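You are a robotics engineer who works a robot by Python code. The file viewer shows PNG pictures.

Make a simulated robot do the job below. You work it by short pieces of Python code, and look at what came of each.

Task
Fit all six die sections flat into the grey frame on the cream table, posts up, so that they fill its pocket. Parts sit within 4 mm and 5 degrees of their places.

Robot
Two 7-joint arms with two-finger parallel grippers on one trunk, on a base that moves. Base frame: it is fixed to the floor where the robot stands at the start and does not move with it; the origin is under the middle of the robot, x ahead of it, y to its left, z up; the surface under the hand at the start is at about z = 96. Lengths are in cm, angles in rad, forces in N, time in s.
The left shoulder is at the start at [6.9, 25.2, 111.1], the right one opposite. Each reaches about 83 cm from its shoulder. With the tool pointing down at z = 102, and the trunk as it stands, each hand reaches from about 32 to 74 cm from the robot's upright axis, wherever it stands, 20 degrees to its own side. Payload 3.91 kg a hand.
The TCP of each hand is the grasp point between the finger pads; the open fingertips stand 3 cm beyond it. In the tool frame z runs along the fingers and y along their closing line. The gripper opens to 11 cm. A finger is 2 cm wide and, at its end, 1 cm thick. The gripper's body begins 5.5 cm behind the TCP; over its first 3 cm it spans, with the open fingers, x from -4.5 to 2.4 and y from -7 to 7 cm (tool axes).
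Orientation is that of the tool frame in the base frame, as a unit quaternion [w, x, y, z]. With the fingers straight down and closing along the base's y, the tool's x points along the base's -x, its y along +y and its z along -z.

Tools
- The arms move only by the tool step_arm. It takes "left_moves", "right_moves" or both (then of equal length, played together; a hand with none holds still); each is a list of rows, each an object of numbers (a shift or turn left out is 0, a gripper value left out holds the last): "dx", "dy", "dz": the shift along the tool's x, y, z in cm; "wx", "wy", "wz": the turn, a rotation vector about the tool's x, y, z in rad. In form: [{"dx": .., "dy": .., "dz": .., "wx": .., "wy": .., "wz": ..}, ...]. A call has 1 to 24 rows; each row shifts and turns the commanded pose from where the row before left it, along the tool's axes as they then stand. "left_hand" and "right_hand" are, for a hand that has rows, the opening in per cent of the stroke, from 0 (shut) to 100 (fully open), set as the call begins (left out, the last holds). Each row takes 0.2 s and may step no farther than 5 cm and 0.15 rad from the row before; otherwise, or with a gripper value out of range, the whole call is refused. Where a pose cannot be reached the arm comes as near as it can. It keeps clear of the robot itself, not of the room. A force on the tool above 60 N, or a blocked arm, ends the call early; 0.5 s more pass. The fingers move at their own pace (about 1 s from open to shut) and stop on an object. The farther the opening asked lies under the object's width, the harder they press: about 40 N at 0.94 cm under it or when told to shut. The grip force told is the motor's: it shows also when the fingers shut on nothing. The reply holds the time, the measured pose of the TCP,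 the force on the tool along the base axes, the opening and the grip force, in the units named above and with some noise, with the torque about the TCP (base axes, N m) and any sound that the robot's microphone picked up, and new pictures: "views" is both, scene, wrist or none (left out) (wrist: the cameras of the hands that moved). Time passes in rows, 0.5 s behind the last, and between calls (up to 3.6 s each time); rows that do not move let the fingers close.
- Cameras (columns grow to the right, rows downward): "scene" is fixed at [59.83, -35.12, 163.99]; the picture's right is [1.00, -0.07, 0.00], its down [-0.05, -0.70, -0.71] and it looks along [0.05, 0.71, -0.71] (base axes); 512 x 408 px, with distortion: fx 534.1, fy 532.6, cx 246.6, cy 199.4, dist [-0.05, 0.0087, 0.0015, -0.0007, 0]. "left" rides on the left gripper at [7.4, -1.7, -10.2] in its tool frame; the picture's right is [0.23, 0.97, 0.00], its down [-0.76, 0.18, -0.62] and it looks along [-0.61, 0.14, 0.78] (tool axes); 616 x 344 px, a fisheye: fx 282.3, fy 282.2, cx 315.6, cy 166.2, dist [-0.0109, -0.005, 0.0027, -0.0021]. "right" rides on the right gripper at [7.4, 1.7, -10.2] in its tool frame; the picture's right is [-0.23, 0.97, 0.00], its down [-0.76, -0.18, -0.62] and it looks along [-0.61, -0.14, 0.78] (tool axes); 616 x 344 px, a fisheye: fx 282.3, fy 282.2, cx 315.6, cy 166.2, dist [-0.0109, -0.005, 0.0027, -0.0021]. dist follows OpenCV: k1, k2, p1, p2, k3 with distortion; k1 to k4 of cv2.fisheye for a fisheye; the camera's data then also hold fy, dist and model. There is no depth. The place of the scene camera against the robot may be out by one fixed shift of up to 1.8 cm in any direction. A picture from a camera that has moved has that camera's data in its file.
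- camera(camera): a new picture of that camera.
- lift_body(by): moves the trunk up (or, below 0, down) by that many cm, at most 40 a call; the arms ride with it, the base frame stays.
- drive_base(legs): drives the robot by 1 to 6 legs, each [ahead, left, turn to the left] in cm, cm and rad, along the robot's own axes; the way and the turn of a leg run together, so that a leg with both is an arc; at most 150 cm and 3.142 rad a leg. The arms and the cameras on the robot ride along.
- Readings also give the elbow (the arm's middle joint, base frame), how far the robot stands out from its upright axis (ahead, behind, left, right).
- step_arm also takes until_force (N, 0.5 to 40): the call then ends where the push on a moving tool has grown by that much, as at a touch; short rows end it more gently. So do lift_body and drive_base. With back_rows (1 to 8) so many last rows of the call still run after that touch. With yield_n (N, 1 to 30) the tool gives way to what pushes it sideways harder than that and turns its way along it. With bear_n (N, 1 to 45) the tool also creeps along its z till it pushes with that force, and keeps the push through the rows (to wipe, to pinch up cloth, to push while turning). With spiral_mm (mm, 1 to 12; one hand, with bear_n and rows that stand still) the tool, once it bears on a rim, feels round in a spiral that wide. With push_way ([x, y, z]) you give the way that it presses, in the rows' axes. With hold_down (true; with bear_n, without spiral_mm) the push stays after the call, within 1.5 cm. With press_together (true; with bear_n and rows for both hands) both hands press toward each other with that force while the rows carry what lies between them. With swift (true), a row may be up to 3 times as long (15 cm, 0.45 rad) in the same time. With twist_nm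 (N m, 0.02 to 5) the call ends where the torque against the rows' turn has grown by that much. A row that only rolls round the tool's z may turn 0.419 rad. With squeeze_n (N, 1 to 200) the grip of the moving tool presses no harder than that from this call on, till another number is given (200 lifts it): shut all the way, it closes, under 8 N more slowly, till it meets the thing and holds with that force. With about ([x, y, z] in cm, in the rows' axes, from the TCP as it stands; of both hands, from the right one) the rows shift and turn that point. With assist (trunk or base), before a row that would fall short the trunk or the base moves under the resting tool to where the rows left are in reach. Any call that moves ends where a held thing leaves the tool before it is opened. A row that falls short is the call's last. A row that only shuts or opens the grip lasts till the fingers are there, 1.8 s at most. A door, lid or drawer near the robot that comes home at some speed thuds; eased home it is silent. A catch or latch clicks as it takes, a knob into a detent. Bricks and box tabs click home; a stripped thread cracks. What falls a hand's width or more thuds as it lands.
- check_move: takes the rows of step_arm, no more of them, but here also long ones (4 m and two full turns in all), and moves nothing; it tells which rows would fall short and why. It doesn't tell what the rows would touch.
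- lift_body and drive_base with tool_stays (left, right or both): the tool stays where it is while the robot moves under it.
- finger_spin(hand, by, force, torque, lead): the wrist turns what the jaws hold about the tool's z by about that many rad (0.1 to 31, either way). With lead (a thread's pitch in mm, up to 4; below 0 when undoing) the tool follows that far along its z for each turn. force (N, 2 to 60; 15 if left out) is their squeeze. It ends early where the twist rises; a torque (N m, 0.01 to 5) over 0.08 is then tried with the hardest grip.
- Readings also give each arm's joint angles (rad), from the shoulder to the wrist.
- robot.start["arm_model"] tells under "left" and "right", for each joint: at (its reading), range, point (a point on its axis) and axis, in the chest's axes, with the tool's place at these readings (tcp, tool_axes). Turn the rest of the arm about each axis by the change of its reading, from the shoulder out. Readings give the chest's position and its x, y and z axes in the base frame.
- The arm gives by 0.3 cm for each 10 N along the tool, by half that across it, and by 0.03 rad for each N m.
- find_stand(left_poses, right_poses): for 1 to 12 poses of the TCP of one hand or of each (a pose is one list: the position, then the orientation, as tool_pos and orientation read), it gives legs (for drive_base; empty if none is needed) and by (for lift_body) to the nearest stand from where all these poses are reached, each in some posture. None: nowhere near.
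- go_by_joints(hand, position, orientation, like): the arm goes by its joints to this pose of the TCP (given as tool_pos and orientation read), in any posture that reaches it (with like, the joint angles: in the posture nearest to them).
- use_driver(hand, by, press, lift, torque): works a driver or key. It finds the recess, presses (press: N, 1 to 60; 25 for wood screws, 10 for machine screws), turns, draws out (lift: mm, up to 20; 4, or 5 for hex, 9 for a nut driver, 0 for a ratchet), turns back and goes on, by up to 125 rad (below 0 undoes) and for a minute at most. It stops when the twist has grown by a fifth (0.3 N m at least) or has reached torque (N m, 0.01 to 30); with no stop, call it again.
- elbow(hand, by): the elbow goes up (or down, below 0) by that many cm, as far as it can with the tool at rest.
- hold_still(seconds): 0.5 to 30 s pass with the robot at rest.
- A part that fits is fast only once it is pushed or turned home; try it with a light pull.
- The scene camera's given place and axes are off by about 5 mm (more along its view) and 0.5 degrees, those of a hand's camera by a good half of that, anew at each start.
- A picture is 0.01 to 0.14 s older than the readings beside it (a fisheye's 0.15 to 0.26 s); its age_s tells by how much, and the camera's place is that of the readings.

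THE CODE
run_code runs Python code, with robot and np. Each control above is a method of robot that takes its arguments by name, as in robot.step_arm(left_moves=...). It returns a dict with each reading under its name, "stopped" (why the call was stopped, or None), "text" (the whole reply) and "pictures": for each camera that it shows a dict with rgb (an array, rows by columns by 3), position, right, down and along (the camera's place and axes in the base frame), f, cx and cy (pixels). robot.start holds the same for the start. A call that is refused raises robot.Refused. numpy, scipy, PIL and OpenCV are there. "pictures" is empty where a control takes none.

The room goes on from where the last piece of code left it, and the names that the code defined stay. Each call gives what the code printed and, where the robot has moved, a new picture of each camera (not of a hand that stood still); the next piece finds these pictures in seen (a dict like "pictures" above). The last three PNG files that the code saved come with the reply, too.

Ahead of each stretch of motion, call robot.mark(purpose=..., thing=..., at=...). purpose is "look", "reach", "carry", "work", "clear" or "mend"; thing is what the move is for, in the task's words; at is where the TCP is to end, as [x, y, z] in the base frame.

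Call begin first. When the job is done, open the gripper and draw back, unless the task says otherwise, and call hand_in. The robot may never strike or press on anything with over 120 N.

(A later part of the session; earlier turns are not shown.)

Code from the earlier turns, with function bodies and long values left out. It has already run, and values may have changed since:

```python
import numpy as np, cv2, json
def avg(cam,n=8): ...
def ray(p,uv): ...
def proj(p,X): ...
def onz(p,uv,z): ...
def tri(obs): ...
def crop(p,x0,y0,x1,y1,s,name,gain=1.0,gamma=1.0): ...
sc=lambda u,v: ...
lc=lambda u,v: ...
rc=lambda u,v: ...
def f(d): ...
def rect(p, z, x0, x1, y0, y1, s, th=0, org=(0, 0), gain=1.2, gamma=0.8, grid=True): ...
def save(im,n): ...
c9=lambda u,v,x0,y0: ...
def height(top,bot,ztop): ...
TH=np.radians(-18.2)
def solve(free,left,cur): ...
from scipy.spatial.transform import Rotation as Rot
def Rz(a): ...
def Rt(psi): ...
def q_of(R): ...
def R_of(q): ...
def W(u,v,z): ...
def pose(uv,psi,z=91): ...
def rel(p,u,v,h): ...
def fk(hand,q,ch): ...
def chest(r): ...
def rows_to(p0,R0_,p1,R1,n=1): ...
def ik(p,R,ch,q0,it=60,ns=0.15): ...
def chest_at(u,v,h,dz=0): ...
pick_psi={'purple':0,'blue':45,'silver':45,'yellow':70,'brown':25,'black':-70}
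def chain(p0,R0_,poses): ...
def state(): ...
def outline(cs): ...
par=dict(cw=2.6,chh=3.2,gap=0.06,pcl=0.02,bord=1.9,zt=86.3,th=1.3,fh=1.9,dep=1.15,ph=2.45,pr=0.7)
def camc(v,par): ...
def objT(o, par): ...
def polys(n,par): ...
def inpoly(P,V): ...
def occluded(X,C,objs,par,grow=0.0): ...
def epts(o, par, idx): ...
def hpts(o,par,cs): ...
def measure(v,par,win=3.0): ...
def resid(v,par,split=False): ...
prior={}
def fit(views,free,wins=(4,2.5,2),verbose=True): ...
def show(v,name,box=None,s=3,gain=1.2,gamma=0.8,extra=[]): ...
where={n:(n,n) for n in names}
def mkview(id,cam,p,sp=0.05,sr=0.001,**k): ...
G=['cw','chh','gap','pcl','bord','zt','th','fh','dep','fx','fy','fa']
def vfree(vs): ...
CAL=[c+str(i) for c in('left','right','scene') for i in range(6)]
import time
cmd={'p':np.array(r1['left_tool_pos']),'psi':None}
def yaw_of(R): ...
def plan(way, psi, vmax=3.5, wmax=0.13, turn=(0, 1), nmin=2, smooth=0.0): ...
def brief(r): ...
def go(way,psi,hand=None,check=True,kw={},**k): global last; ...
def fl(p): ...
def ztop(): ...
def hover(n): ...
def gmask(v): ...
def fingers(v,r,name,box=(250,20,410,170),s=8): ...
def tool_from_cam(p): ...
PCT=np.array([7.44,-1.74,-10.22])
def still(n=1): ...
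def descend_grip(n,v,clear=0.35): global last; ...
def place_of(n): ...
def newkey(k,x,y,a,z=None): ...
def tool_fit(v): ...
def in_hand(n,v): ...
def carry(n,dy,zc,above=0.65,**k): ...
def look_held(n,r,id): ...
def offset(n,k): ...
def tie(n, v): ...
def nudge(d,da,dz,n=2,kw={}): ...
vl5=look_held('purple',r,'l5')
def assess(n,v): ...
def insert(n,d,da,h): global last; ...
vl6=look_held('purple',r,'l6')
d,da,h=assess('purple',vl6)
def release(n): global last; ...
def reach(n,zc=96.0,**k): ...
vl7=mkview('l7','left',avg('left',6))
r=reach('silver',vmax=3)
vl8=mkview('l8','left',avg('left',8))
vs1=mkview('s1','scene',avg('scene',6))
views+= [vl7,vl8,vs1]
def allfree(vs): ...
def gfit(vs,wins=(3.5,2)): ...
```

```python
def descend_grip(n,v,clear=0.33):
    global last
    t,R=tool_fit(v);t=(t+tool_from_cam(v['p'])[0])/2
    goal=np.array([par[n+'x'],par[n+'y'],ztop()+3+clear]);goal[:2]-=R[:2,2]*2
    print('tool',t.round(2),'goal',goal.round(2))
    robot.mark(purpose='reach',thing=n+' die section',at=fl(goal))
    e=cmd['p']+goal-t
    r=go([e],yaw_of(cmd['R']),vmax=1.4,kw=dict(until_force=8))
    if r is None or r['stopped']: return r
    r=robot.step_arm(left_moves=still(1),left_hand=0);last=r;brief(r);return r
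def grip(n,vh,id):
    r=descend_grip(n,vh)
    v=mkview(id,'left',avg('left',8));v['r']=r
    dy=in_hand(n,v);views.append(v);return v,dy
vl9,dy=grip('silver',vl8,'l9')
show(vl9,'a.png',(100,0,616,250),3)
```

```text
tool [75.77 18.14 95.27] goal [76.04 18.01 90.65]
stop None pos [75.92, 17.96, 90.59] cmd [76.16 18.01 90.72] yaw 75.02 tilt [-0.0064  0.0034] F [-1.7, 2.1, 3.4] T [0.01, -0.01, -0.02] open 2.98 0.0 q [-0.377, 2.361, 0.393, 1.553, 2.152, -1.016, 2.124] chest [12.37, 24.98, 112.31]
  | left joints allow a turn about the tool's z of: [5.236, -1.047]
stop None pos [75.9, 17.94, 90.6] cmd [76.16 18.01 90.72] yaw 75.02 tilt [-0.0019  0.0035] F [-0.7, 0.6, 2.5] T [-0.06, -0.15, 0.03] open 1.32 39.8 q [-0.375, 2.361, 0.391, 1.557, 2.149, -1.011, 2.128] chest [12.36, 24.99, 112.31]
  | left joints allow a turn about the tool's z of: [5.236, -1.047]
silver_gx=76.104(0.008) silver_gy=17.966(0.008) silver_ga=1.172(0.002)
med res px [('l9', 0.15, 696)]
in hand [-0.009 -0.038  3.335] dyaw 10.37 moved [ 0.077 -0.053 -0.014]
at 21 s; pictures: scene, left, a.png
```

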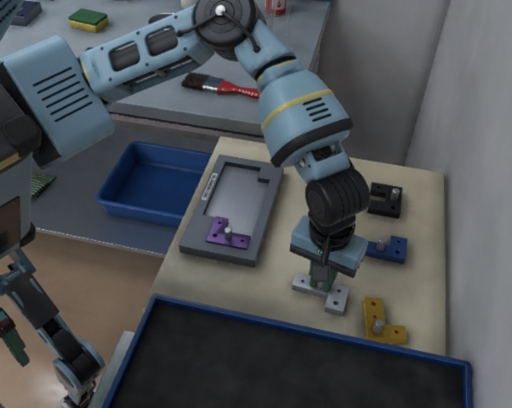

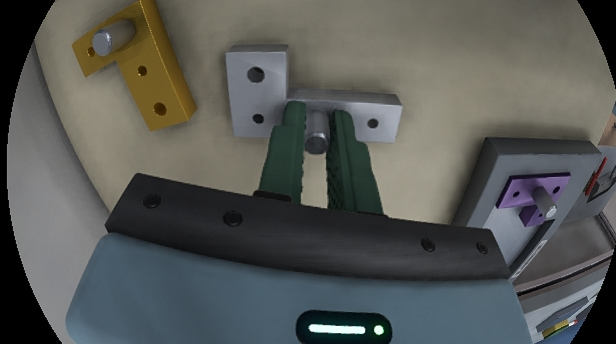

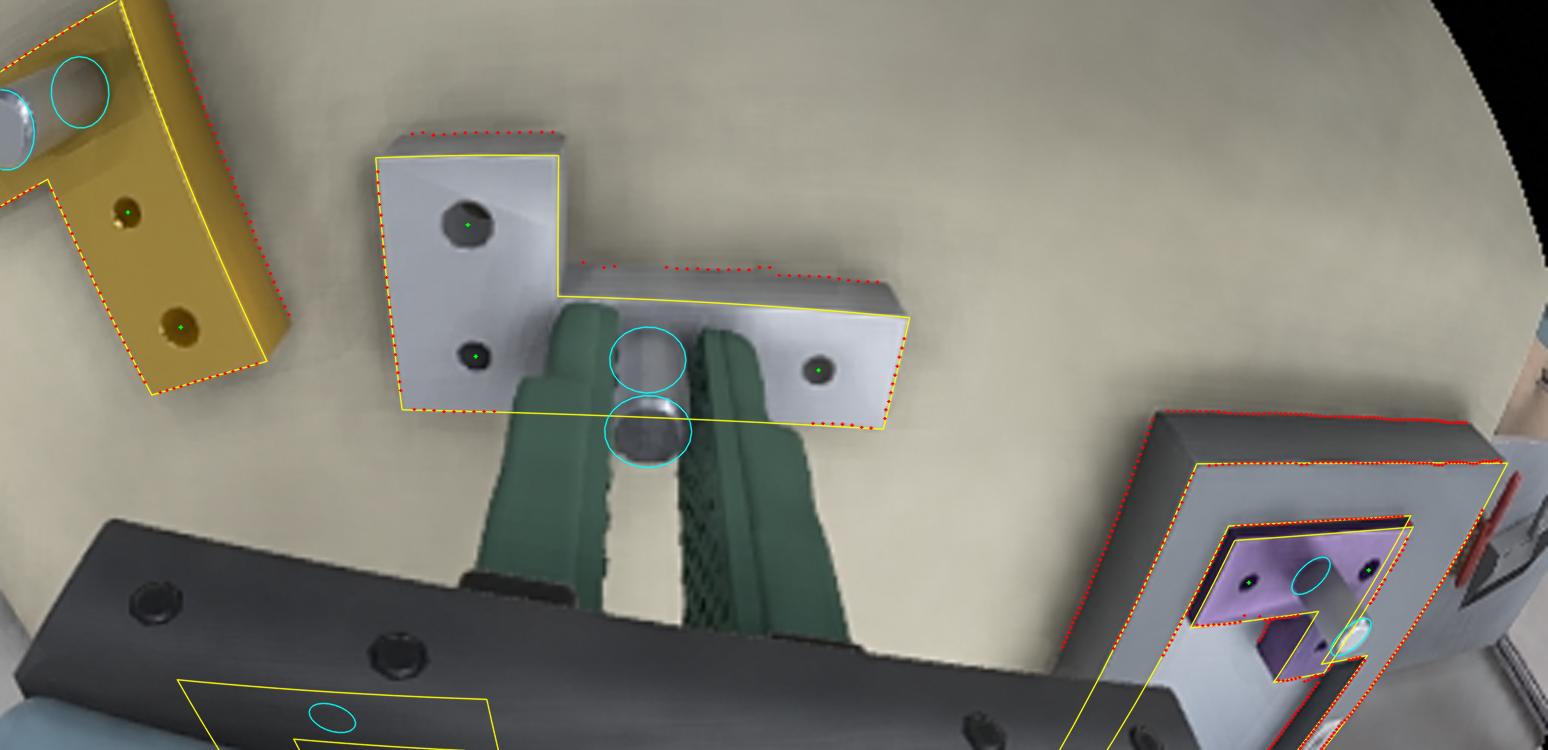

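```python
r=carry('silver',dy,97.2,above=0.7,vmax=3,turn=(0.15,0.78))
vl10=look_held('silver',r,'l10');d,da,h=assess('silver',vl10);print(d,da,h)
show(vl10,'a.png',(100,0,616,250),3,gain=1.5)
```

```text
stop None pos [65.18, 34.35, 93.52] cmd [65.23 34.36 93.5 ] yaw -10.51 tilt [0.001  0.0039] F [0.4, -0.3, -3.8] T [0.02, -0.05, -0.04] open 1.31 39.9 q [0.213, 1.321, 0.489, 2.224, 1.489, -1.868, 0.866] chest [12.42, 24.98, 112.27]
  | left joints allow a turn about the tool's z of: [3.84, -2.094]
silver offset (u,v) mm [-0.58  1.33] deg -0.15 top over rim 2.387 tilt deg [0.25 0.24]
silver offset (u,v) mm [-0.76  1.23] deg 0.01 top over rim 2.375 tilt deg [0.18 0.18]
tied residual px [('f', 0.13, 381), ('purple_in', 0.22, 45), ('silver_l10h', 0.23, 77), ('brown', 0.06, 32), ('purple_in', 0.86, 6), ('silver_l10h', 0.53, 6), ('brown', 0.14, 2)]
[-0.03373992  0.14095798] 0.00025644450781836525 0.8335328588896287
at 26 s; pictures: scene, left, a.png
```

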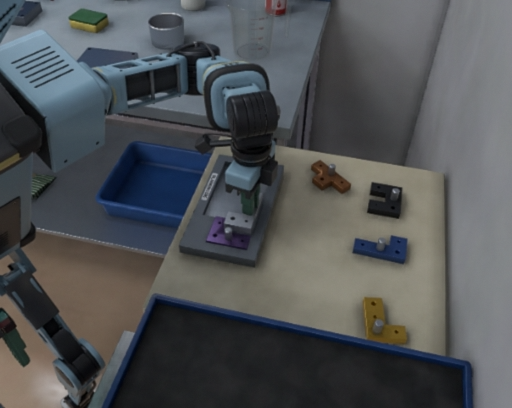

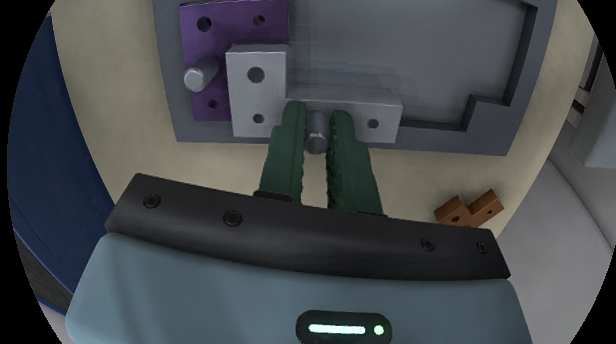

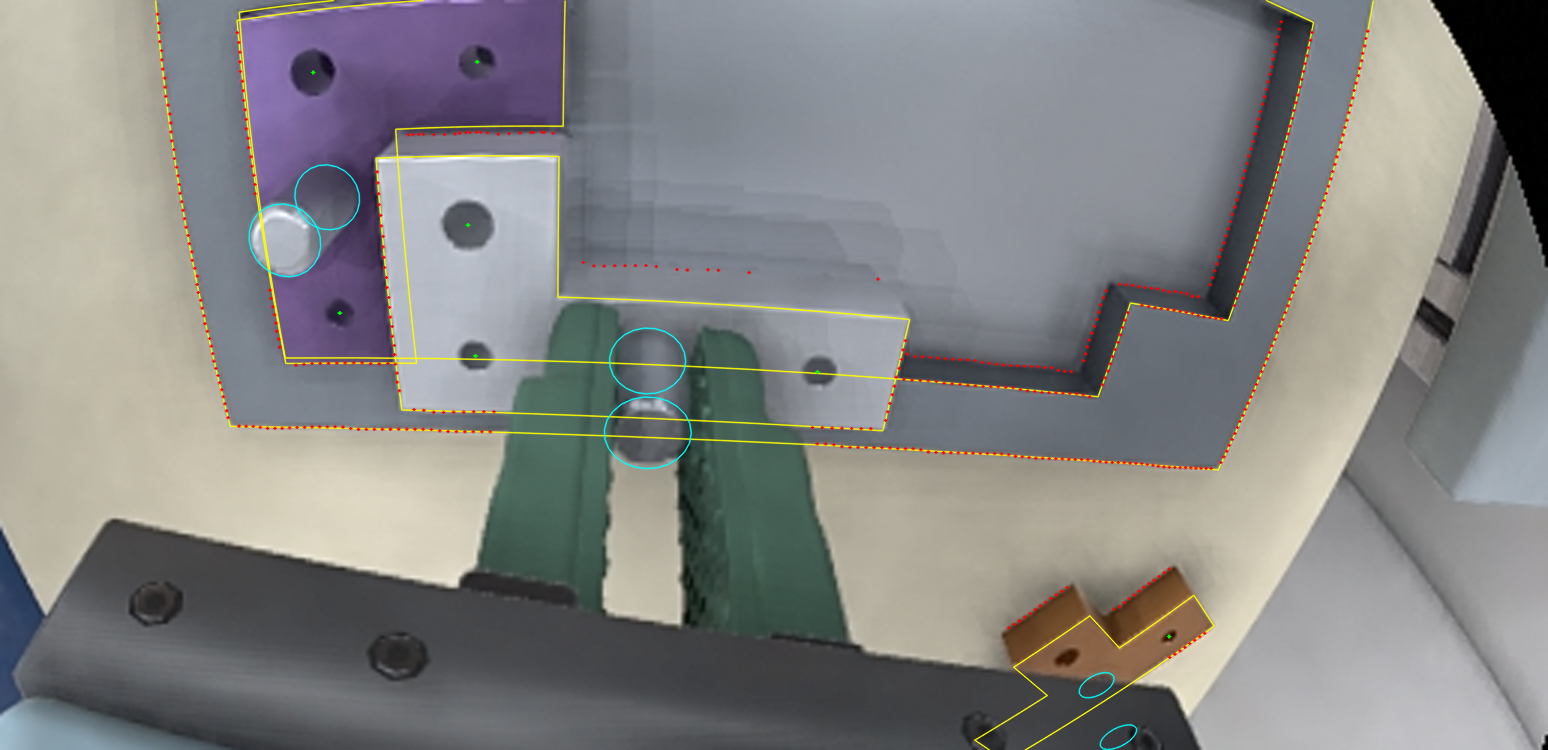

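```python
print(r['left_elbow'])
def uvw(u,v): return Rz(par['fa'])[:2,:2]@np.array([u,v])/10
bias=uvw(0,0.2)
r=nudge(d-bias,da,-(h-0.52))
vl11=look_held('silver',r,'l11');d,da,h=assess('silver',vl11);print(d,da,h)
```

```text
[56.36, 62.63, 103.95]
stop None pos [65.22, 34.22, 93.08] cmd [65.27 34.24 93.19] yaw -10.51 tilt [0.001  0.0039] F [0.0, 0.4, -4.8] T [0.05, -0.02, 0.01] open 1.31 39.9 q [0.136, 1.358, 0.518, 2.22, 1.496, -1.808, 0.869] chest [12.35, 25.06, 112.24]
  | left joints allow a turn about the tool's z of: [3.84, -2.094]
silver offset (u,v) mm [ 0.54 -0.88] deg -0.08 top over rim 1.922 tilt deg [0.24 0.17]
silver offset (u,v) mm [ 0.15 -0.76] deg 0.08 top over rim 1.899 tilt deg [0.14 0.12]
tied residual px [('f', 0.11, 385), ('purple_in', 0.27, 42), ('silver_l11h', 0.38, 78), ('brown', 0.08, 31), ('purple_in', 0.79, 6), ('silver_l11h', 1.17, 6), ('brown', 0.2, 2)]
[-0.00989606 -0.07696825] 0.0013139954207668225 0.3577523464491348
at 27 s; pictures: scene, left
```

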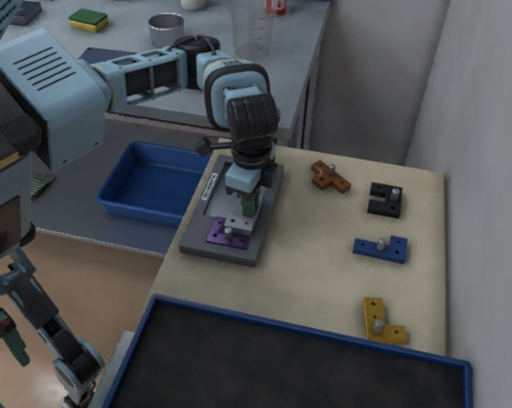

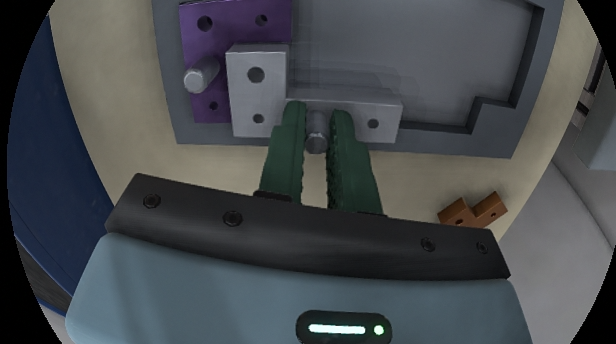

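```python
def tool_fit(v):
    t,R=tool_from_cam(v['p']);e=np.array([par[v['id']+'_'+str(i)] for i in range(6)])
    R=Rot.from_rotvec(e[3:]).as_matrix()@R
    return v['p']['position']+e[:3]-R@PCT,R
for v in (vl10,vl11):
    d,da,h=assess('silver',v);print(d,da,h,tool_fit(v)[0].round(3),tool_from_cam(v['p'])[0].round(3))
vl11b=look_held('silver',r,'l11b');d,da,h=assess('silver',vl11b);print(d,da,h,tool_fit(vl11b)[0].round(3),tool_from_cam(vl11b['p'])[0].round(3))
# purple relative to the frame from these close pictures
fit([vl10,vl11b],['purple_in'+a for a in 'xya']+vfree([vl10,vl11b]),wins=(2,),verbose=0);offset('purple','purple_in')
show(vl11b,'a.png',(160,0,420,170),6,gain=1.5)
```

```text
silver offset (u,v) mm [-0.58  1.33] deg -0.15 top over rim 2.387 tilt deg [0.25 0.24]
silver offset (u,v) mm [-0.74  1.35] deg 0.01 top over rim 2.377 tilt deg [0.18 0.18]
tied residual px [('f', 0.13, 381), ('purple_in', 0.22, 45), ('silver_l10h', 0.16, 77), ('brown', 0.06, 32), ('purple_in', 0.86, 6), ('silver_l10h', 0.39, 6), ('brown', 0.14, 2)]
[-0.02767127  0.15178287] 0.00025642498843847505 0.8357766519323802 [65.2   34.487 93.634] [65.206 34.441 93.468]
silver offset (u,v) mm [ 0.54 -0.88] deg -0.08 top over rim 1.922 tilt deg [0.24 0.17]
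silver offset (u,v) mm [ 0.36 -0.85] deg 0.08 top over rim 1.915 tilt deg [0.14 0.12]
tied residual px [('f', 0.11, 384), ('purple_in', 0.28, 42), ('silver_l11h', 0.17, 76), ('brown', 0.08, 31), ('purple_in', 0.79, 6), ('silver_l11h', 0.37, 6), ('brown', 0.2, 2)]
[ 0.00738576 -0.09164407] 0.0013134052880183766 0.37299156759739827 [65.232 34.246 93.172] [65.108 34.327 92.985]
silver offset (u,v) mm [ 0.54 -0.88] deg -0.08 top over rim 1.922 tilt deg [0.24 0.17]
silver offset (u,v) mm [ 0.36 -0.85] deg 0.08 top over rim 1.915 tilt deg [0.14 0.12]
tied residual px [('f', 0.11, 385), ('purple_in', 0.28, 42), ('silver_l11bh', 0.17, 77), ('brown', 0.08, 31), ('purple_in', 0.79, 6), ('silver_l11bh', 0.37, 6), ('brown', 0.2, 2)]
[ 0.0073941  -0.09180548] 0.0013170093384937687 0.3730225078247882 [65.232 34.246 93.172] [65.108 34.327 92.985]
purple offset (u,v) mm [ 0.39 -0.07] deg 0.04 top over rim 0.361 tilt deg [0. 0.]
at 27 s; pictures: a.png
```

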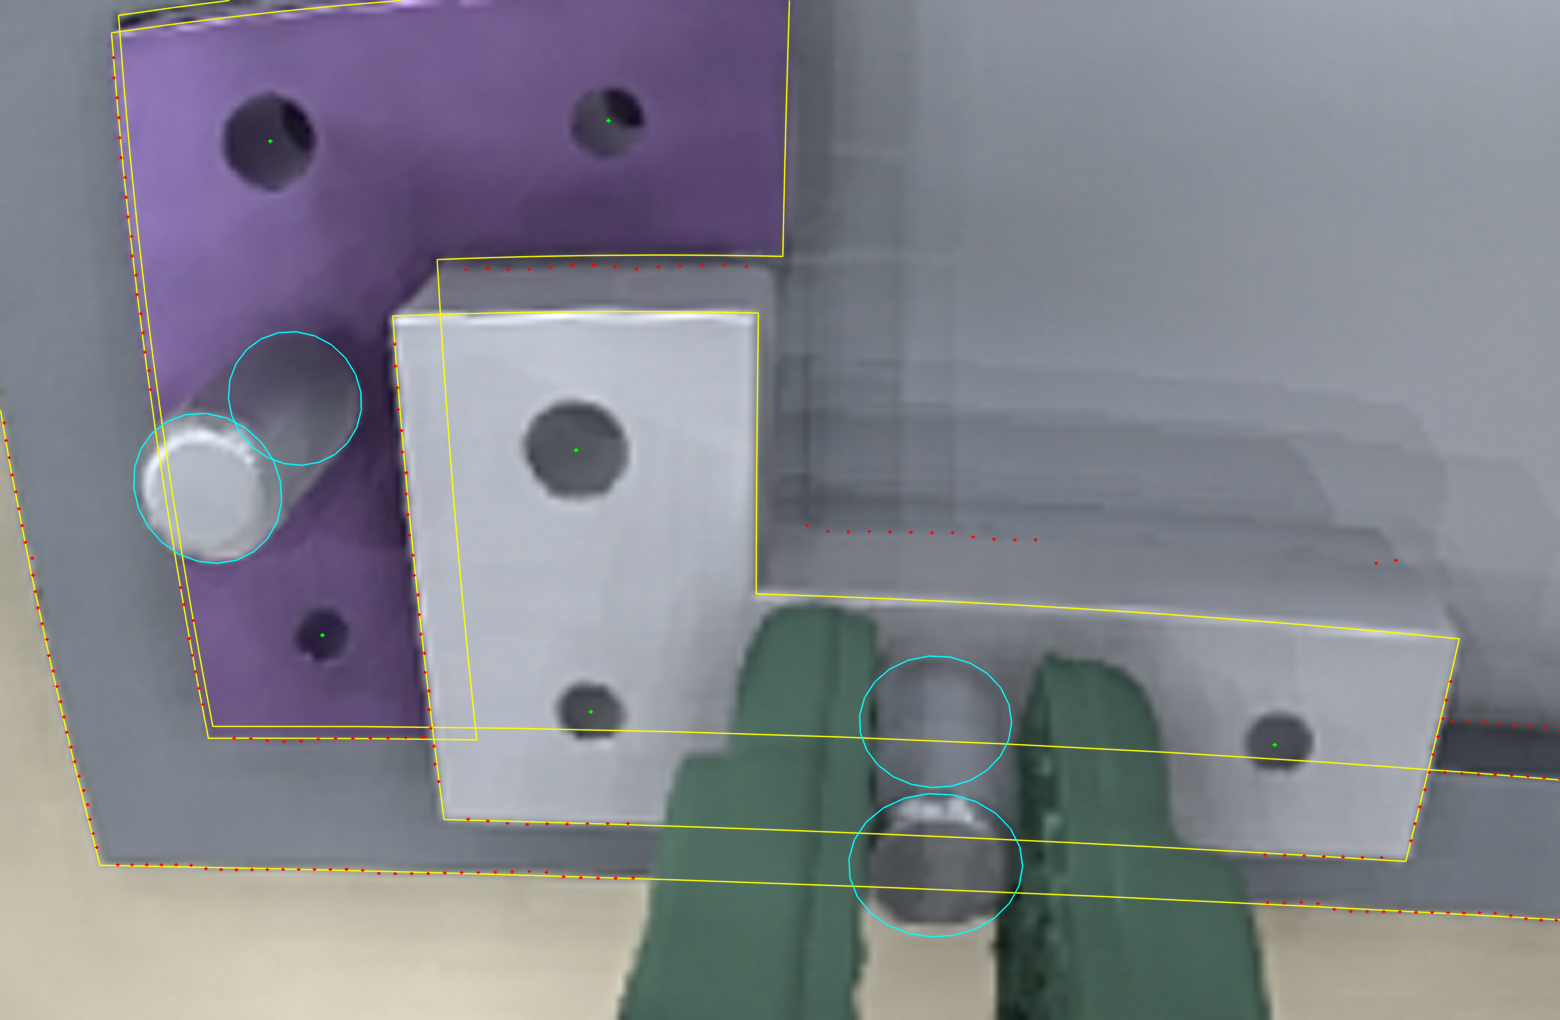

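```python
def insert(n,d,da,h,first=0.12):
    global last
    p=cmd['p']+[-d[0],-d[1],0];psi=yaw_of(cmd['R'])-da;R1=Rt(psi)
    tot=h+par['dep']+0.2;z0=cmd['p'][2]
    p1=p-[0,0,first];p2=p-[0,0,tot]
    rows=rows_to(cmd['p'],cmd['R'],p1,R1)+rows_to(p1,R1,p2,R1,int(np.ceil((p1[2]-p2[2])/0.25)))
    r=robot.step_arm(left_moves=rows,until_force=8);last=r
    if r['stopped']: cmd['p']=np.r_[p[:2],r['left_tool_pos'][2]];cmd['R']=R1
    else: cmd['p'],cmd['R']=p2,R1
    brief(r);print('went down',round(z0-r['left_tool_pos'][2],2),'of',round(h+par['dep'],2));return r
r=insert('silver',d-uvw(0.1,0.05),da,h,first=0.0)
vl12=look_held('silver',r,'l12');d,da,h=assess('silver',vl12);print(d,da,h,'floor at',-par['dep'],tool_fit(vl12)[0].round(3))
show(vl12,'a.png',(100,0,616,250),3,gain=1.5)
```

```text
stop stopped in row 9 (left hand): the force on the tool changed by as much as was asked; the commanded pose now lies on the row's line, as far along as the tool got pos [65.27, 34.46, 91.55] cmd [65.28 34.33 91.55] yaw -10.51 tilt [0.001  0.0039] F [0.5, 0.5, -2.1] T [-0.04, -0.01, -0.01] open 1.31 40.0 q [0.119, 1.332, 0.503, 2.22, 1.457, -1.791, 0.855] chest [12.34, 25.07, 112.23]
  | left joints allow a turn about the tool's z of: [3.84, -2.094]
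  | stopped in row 9 (left hand): the force on the tool changed by as much as was asked; the commanded pose now lies on the row's line, as far along as the tool got
went down 1.64 of 1.55
silver offset (u,v) mm [0.07 1.13] deg -0.06 top over rim 0.406 tilt deg [0.15 0.01]
silver offset (u,v) mm [-0.08  1.12] deg 0.03 top over rim 0.397 tilt deg [0.06 0.24]
tied residual px [('f', 0.11, 393), ('purple_in', 0.17, 53), ('silver_l12h', 0.21, 73), ('brown', 0.06, 23), ('purple_in', 1.05, 6), ('silver_l12h', 0.2, 6)]
[0.02765134 0.1084651 ] 0.00050703457804957 -1.1449364653441991 floor at -1.1803844863910464 [65.259 34.451 91.654]
at 29 s; pictures: scene, left, a.png
```

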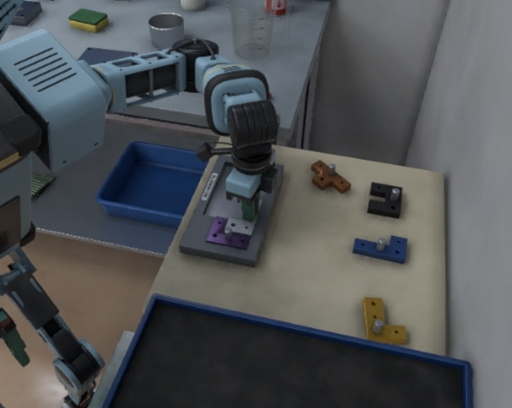

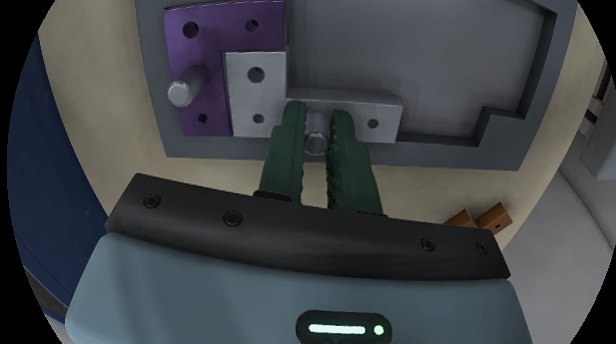

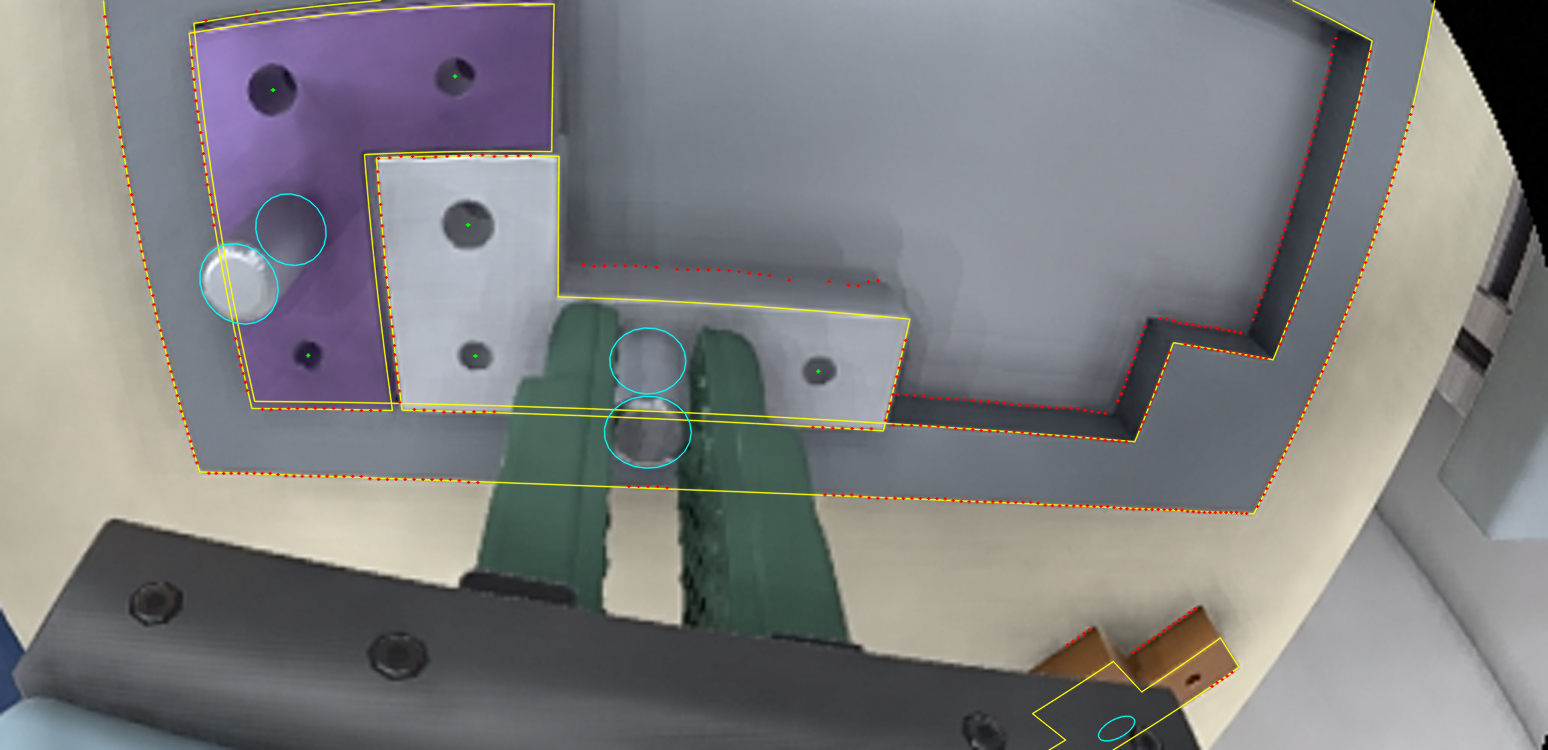

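```python
robot.mark(purpose='work',thing='silver die section',at=fl(cmd['p']-np.r_[uvw(0,1.1),0]))
r=nudge(uvw(-0.1,1.1),0,0.0)
vl13=look_held('silver',r,'l13');d,da,h=assess('silver',vl13);print(d,da,h,tool_fit(vl13)[0].round(3))
```

```text
stop None pos [65.17, 34.36, 91.6] cmd [65.25 34.22 91.55] yaw -10.87 tilt [-0.0082  0.0001] F [0.3, 0.7, -3.4] T [0.04, -0.06, 0.02] open 1.31 40.3 q [0.122, 1.34, 0.496, 2.215, 1.466, -1.787, 0.85] chest [12.36, 25.06, 112.23]
  | left joints allow a turn about the tool's z of: [3.84, -2.094]
silver offset (u,v) mm [-0.53  0.34] deg -0.18 top over rim 0.43 tilt deg [0.14 0.18]
silver offset (u,v) mm [-0.61  0.34] deg -0.1 top over rim 0.405 tilt deg [0.03 0.43]
tied residual px [('f', 0.15, 398), ('purple_in', 0.11, 53), ('silver_l13h', 0.19, 74), ('brown', 0.39, 24), ('purple_in', 0.89, 6), ('silver_l13h', 0.24, 6)]
[-0.04661338  0.05176347] -0.001745881019169726 -1.1363886449834384 [65.196 34.396 91.662]
at 30 s; pictures: scene
```

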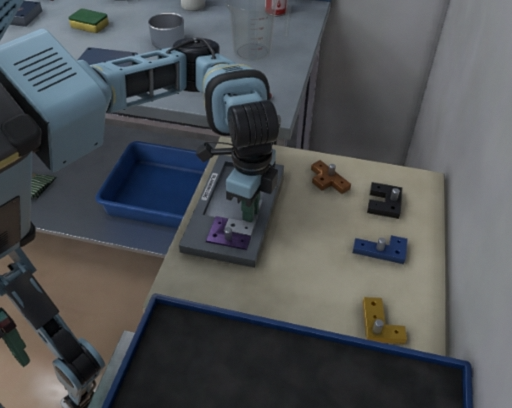

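```python
r=release('silver')
vl14=mkview('l14','left',avg('left',6));fit([vl14],[k+'_in'+a for k in('purple','silver') for a in 'xya']+vfree([vl14]),wins=(3,2),verbose=0);offset('purple','purple_in');offset('silver','silver_in')
assert r['left_opening']>2.6
r=reach('blue',vmax=3.2)
print(r['left_elbow'])
vl15=mkview('l15','left',avg('left',8));vl15['r']=r
show(vl15,'a.png',s=2)
```

```text
stop None pos [65.17, 34.35, 91.6] cmd [65.25 34.22 91.55] yaw -10.87 tilt [-0.0077  0.002 ] F [0.4, -0.4, 0.4] T [0.0, 0.0, 0.02] open 3.03 0.0 q [0.12, 1.339, 0.496, 2.215, 1.464, -1.785, 0.85] chest [12.34, 25.06, 112.24]
  | left joints allow a turn about the tool's z of: [3.84, -2.094]
purple offset (u,v) mm [ 0.45 -0.32] deg -0.31 top over rim 0.361 tilt deg [0. 0.]
silver offset (u,v) mm [ 0.03 -0.01] deg -0.34 top over rim 0.361 tilt deg [0. 0.]
stop None pos [88.32, 25.51, 95.21] cmd [88.44 25.49 95.32] yaw 74.66 tilt [-0.0091  0.0042] F [0.5, -0.6, -0.4] T [0.01, -0.01, -0.02] open 3.03 0.0 q [-0.508, 2.26, 0.534, 1.03, 2.19, -1.304, 1.681] chest [12.33, 25.07, 112.23]
  | left joints allow a turn about the tool's z of: [4.712, -1.396]
[64.08, 42.76, 121.17]
at 35 s; pictures: scene, left, a.png
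```

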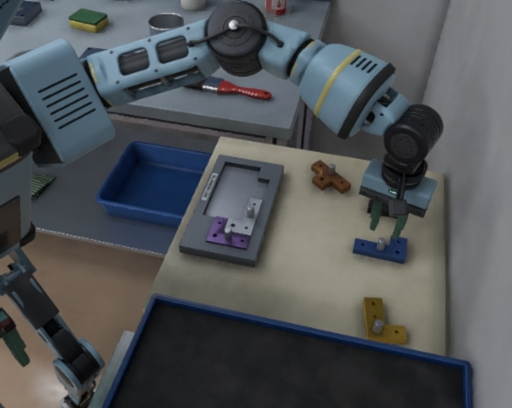

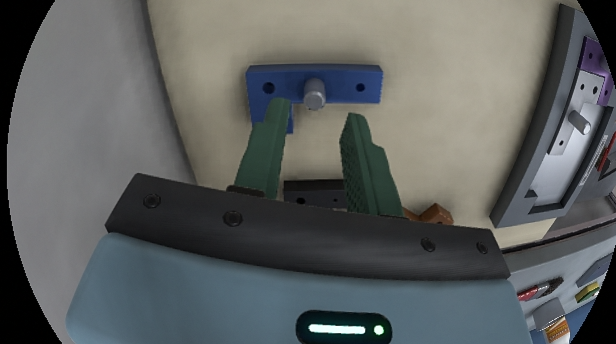

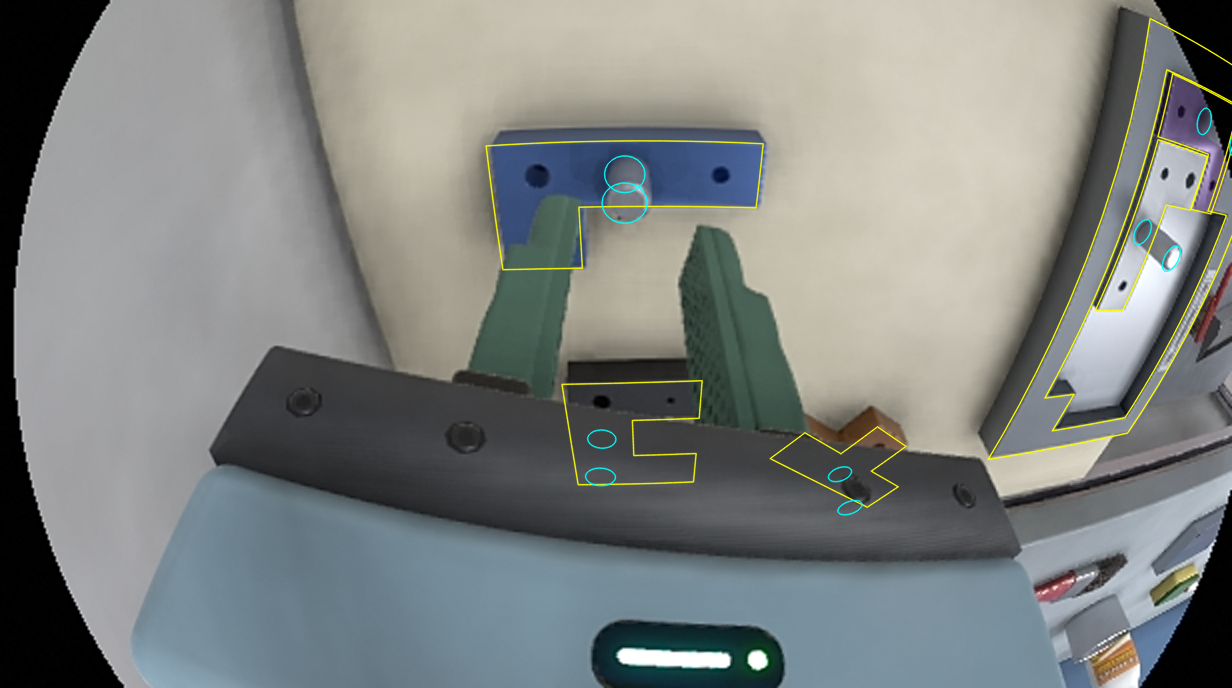

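```python
_mk=mkview
def mkview(id,cam,p,sp=0.08,sr=0.003,**k): return _mk(id,cam,p,sp,sr,**k)
for i in range(6): prior['l15_%d'%i]=(0,0.08 if i<3 else 0.003)
def refine(n,v):
    old=[par[n+a] for a in 'xya']
    for a,o,s_ in zip('xya',old,(0.05,0.05,0.005)):prior[n+a]=(o,s_)
    fit([v],[n+a for a in 'xya']+vfree([v]),wins=(4,2),verbose=1)
    for a in 'xya':del prior[n+a]
    print(np.round([par[v['id']+'_%d'%i] for i in range(6)],4))
refine('blue',vl15)
vl16,dy=grip('blue',vl15,'l16')
show(vl16,'a.png',(100,0,616,250),3)
```

```text
bluex=88.433(0.018) bluey=25.487(0.019) bluea=1.213(0.002)
med res px [('l15', 0.13, 716)]
[ 0.0566 -0.072   0.0589  0.0003 -0.0019 -0.0034]
tool [88.31 25.56 95.31] goal [88.45 25.48 90.65]
stop None pos [88.47, 25.36, 90.6] cmd [88.57 25.41 90.66] yaw 74.66 tilt [-0.0091  0.0042] F [-0.1, -0.1, 0.7] T [-0.01, 0.0, 0.03] open 3.03 0.1 q [-0.609, 2.26, 0.546, 1.023, 2.197, -1.215, 1.677] chest [12.33, 25.07, 112.24]
  | left joints allow a turn about the tool's z of: [4.712, -1.396]
stop None pos [88.47, 25.31, 90.61] cmd [88.57 25.41 90.66] yaw 74.51 tilt [-0.0046  0.0043] F [-0.9, -0.3, 0.0] T [-0.04, -0.07, -0.02] open 1.33 39.6 q [-0.607, 2.26, 0.545, 1.026, 2.196, -1.211, 1.679] chest [12.33, 25.07, 112.23]
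  | left joints allow a turn about the tool's z of: [4.712, -1.396]
blue_gx=88.498(0.031) blue_gy=25.427(0.047) blue_ga=1.215(0.002)
med res px [('l16', 0.09, 532)]
in hand [-0.07  -0.034  3.326] dyaw 13.42 moved [ 0.066 -0.06   0.003]
at 37 s; pictures: scene, left, a.png
```

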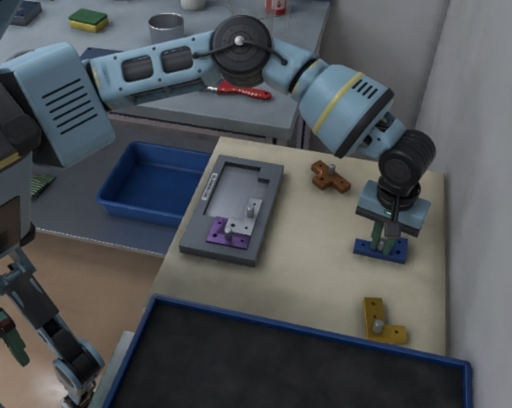

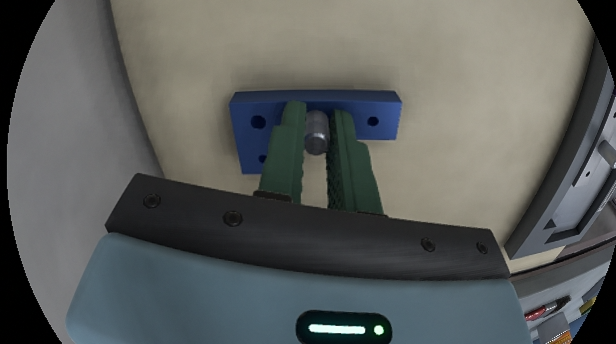

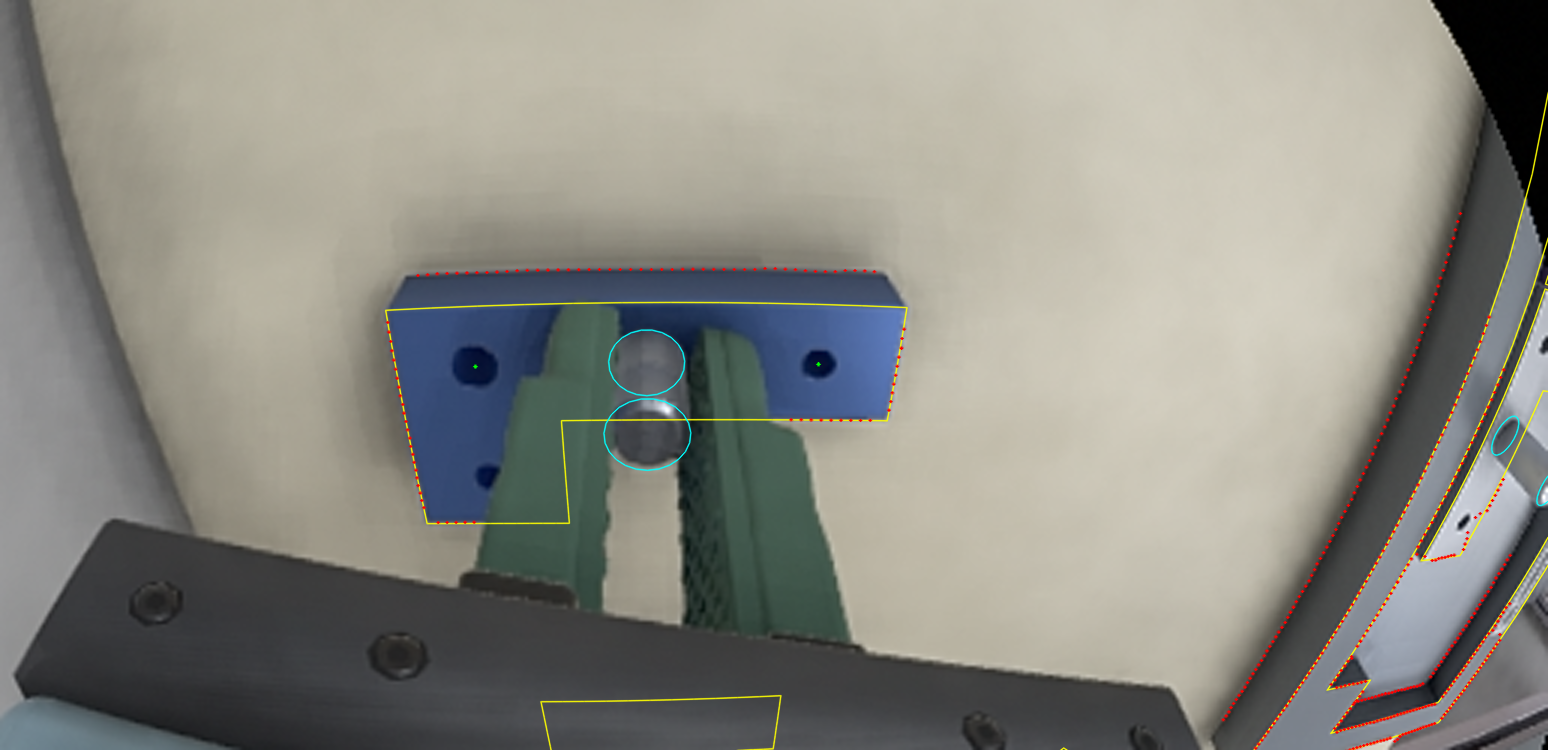

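```python
r=carry('blue',dy,97.2,above=0.7,vmax=3.4,turn=(0.13,0.8))
print(r['left_elbow'])
vl17=look_held('blue',r,'l17');d,da,h=assess('blue',vl17);print(d,da,h,tool_fit(vl17)[0].round(3))
show(vl17,'a.png',(100,0,616,250),3,gain=1.5)
```

```text
stop None pos [58.78, 40.1, 93.69] cmd [58.8  39.88 93.49] yaw -13.71 tilt [-0.0022  0.0069] F [-0.4, -0.4, -4.7] T [0.07, -0.02, 0.0] open 1.32 40.7 q [-0.38, 1.157, 1.103, 2.47, 1.546, -1.888, 0.81] chest [12.36, 25.08, 112.25]
  | left joints allow a turn about the tool's z of: [3.665, -2.094]
[49.87, 68.02, 103.65]
blue offset (u,v) mm [-1.43  1.78] deg -0.24 top over rim 2.35 tilt deg [0.   0.16]
blue offset (u,v) mm [-1.43  1.59] deg -0.11 top over rim 2.354 tilt deg [0.16 0.52]
tied residual px [('f', 0.18, 617), ('purple_in', 0.12, 30), ('silver_in', 0.21, 14), ('blue_l17h', 0.14, 92), ('purple_in', 0.85, 4), ('silver_in', 0.31, 4), ('blue_l17h', 0.6, 4)]
[-0.08579938  0.19647332] -0.00197022726249374 0.8123548289333824 [58.737 40.053 93.606]
at 42 s; pictures: scene, left, a.png
```

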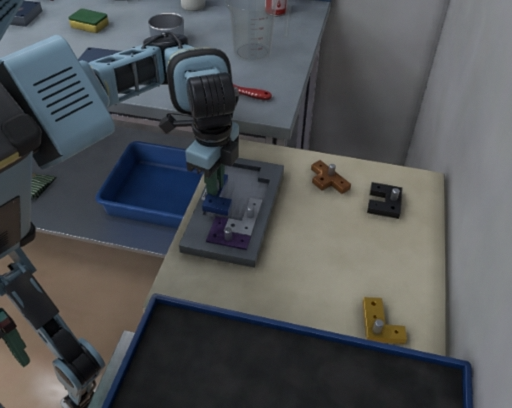

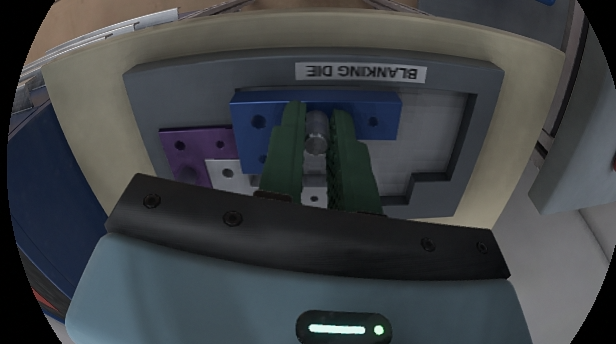

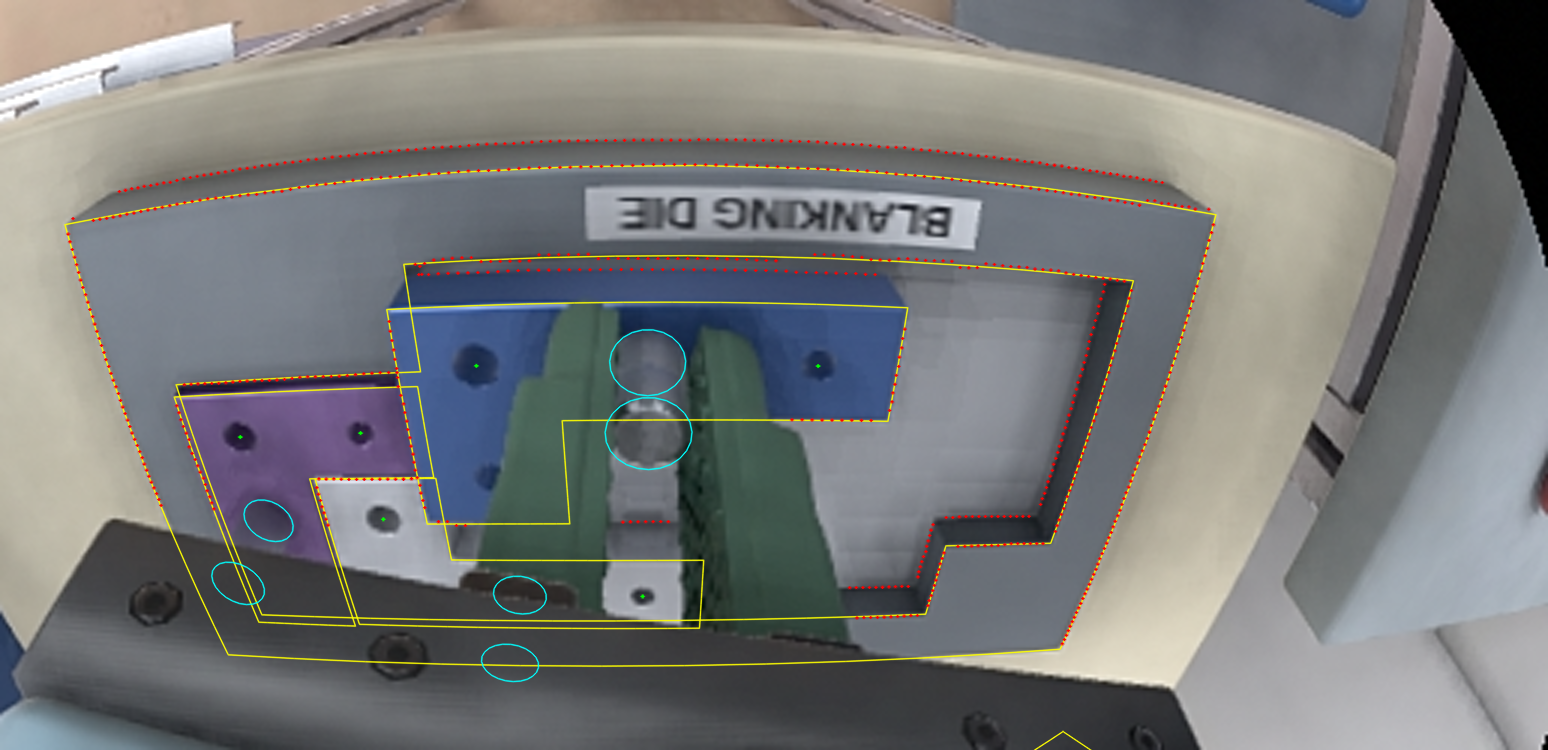

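```python
r=insert('blue',uvw(-1.3,0.9),da,h,first=0.1)
vl18=look_held('blue',r,'l18');d,da,h=assess('blue',vl18);print(d,da,h,'floor at',-par['dep'],tool_fit(vl18)[0].round(3))
show(vl18,'a.png',(100,0,616,250),3,gain=1.5)
```

```text
stop None pos [58.97, 39.81, 91.65] cmd [58.9  39.75 91.3 ] yaw -13.6 tilt [ 0.0019 -0.0005] F [-0.2, 0.1, 1.7] T [0.01, -0.19, 0.0] open 1.32 39.7 q [-0.461, 1.15, 1.079, 2.468, 1.477, -1.801, 0.794] chest [12.23, 25.08, 112.39]
  | left joints allow a turn about the tool's z of: [3.665, -2.094]
went down 1.84 of 1.99
blue offset (u,v) mm [0.17 0.49] deg 0.0 top over rim 0.458 tilt deg [0.07 0.33]
blue offset (u,v) mm [0.49 0.58] deg -0.05 top over rim 0.411 tilt deg [-0.26  0.09]
tied residual px [('f', 0.19, 587), ('purple_in', 0.91, 24), ('silver_in', 0.35, 12), ('blue_l18h', 0.22, 47), ('purple_in', 0.65, 4), ('blue_l18h', 0.55, 4)]
[0.065065   0.03918914] -0.0007878140859922667 -1.1304571813300415 floor at -1.1803844863910464 [58.863 39.919 91.662]
at 45 s; pictures: scene, left, a.png
```

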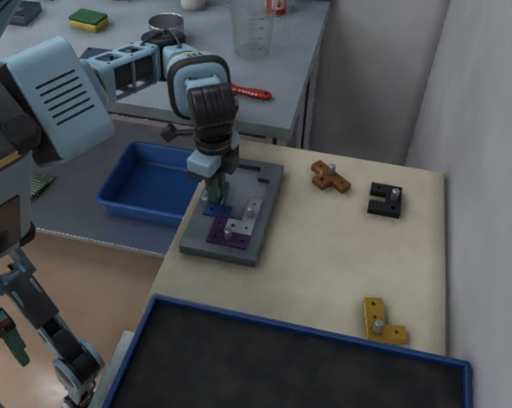

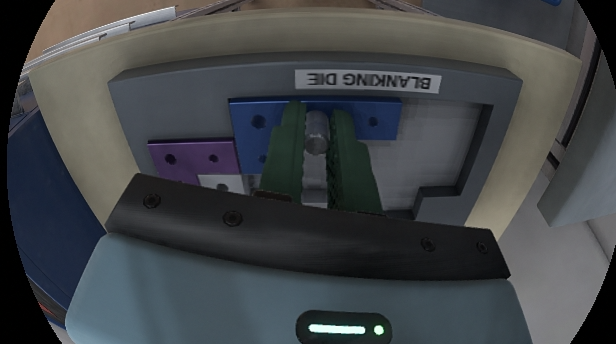

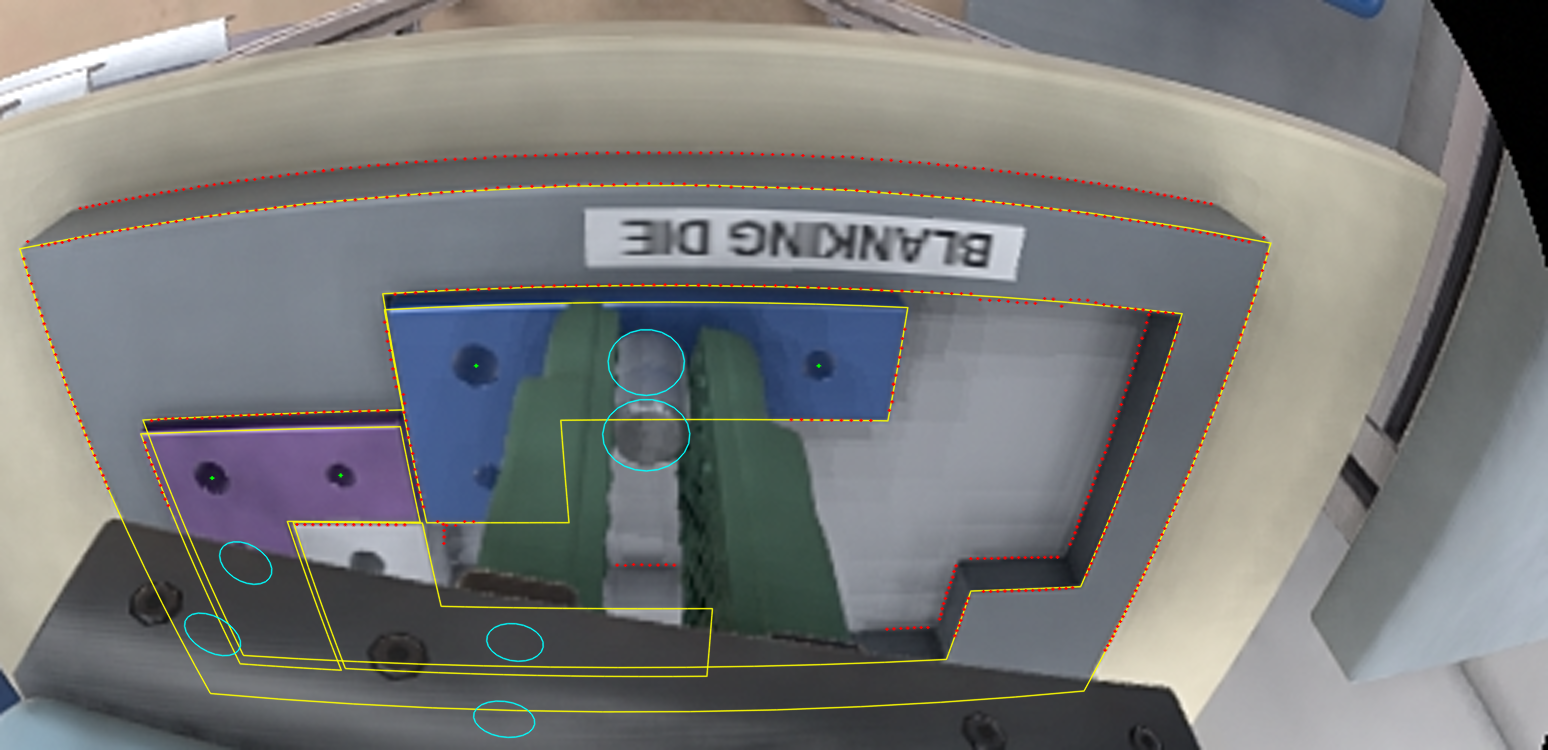

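```python
robot.mark(purpose='work',thing='blue die section',at=fl(cmd['p']-np.r_[uvw(0.9,1.0),-0.3]))
r=nudge(uvw(0.9,1.0),0,0.15)
vl19=look_held('blue',r,'l19');d,da,h=assess('blue',vl19);print(d,da,h,tool_fit(vl19)[0].round(3))
```

```text
stop None pos [58.75, 39.82, 91.65] cmd [58.78 39.69 91.45] yaw -13.71 tilt [-0.0033  0.003 ] F [0.2, 0.3, -2.1] T [-0.03, -0.1, 0.01] open 1.32 39.8 q [-0.459, 1.152, 1.077, 2.47, 1.482, -1.803, 0.798] chest [12.26, 25.07, 112.37]
  | left joints allow a turn about the tool's z of: [3.665, -2.094]
blue offset (u,v) mm [ 0.18 -0.19] deg -0.13 top over rim 0.385 tilt deg [-0.4  -0.22]
blue offset (u,v) mm [ 0.06 -0.41] deg -0.01 top over rim 0.412 tilt deg [-0.17  0.15]
tied residual px [('f', 0.16, 583), ('purple_in', 0.34, 23), ('silver_in', 0.16, 10), ('blue_l19h', 0.23, 45), ('purple_in', 1.13, 4), ('blue_l19h', 0.63, 4)]
[-0.00750722 -0.04099468] -0.00013300765951385074 -1.1294252528957403 [58.794 39.834 91.663]
at 45 s; pictures: scene
```

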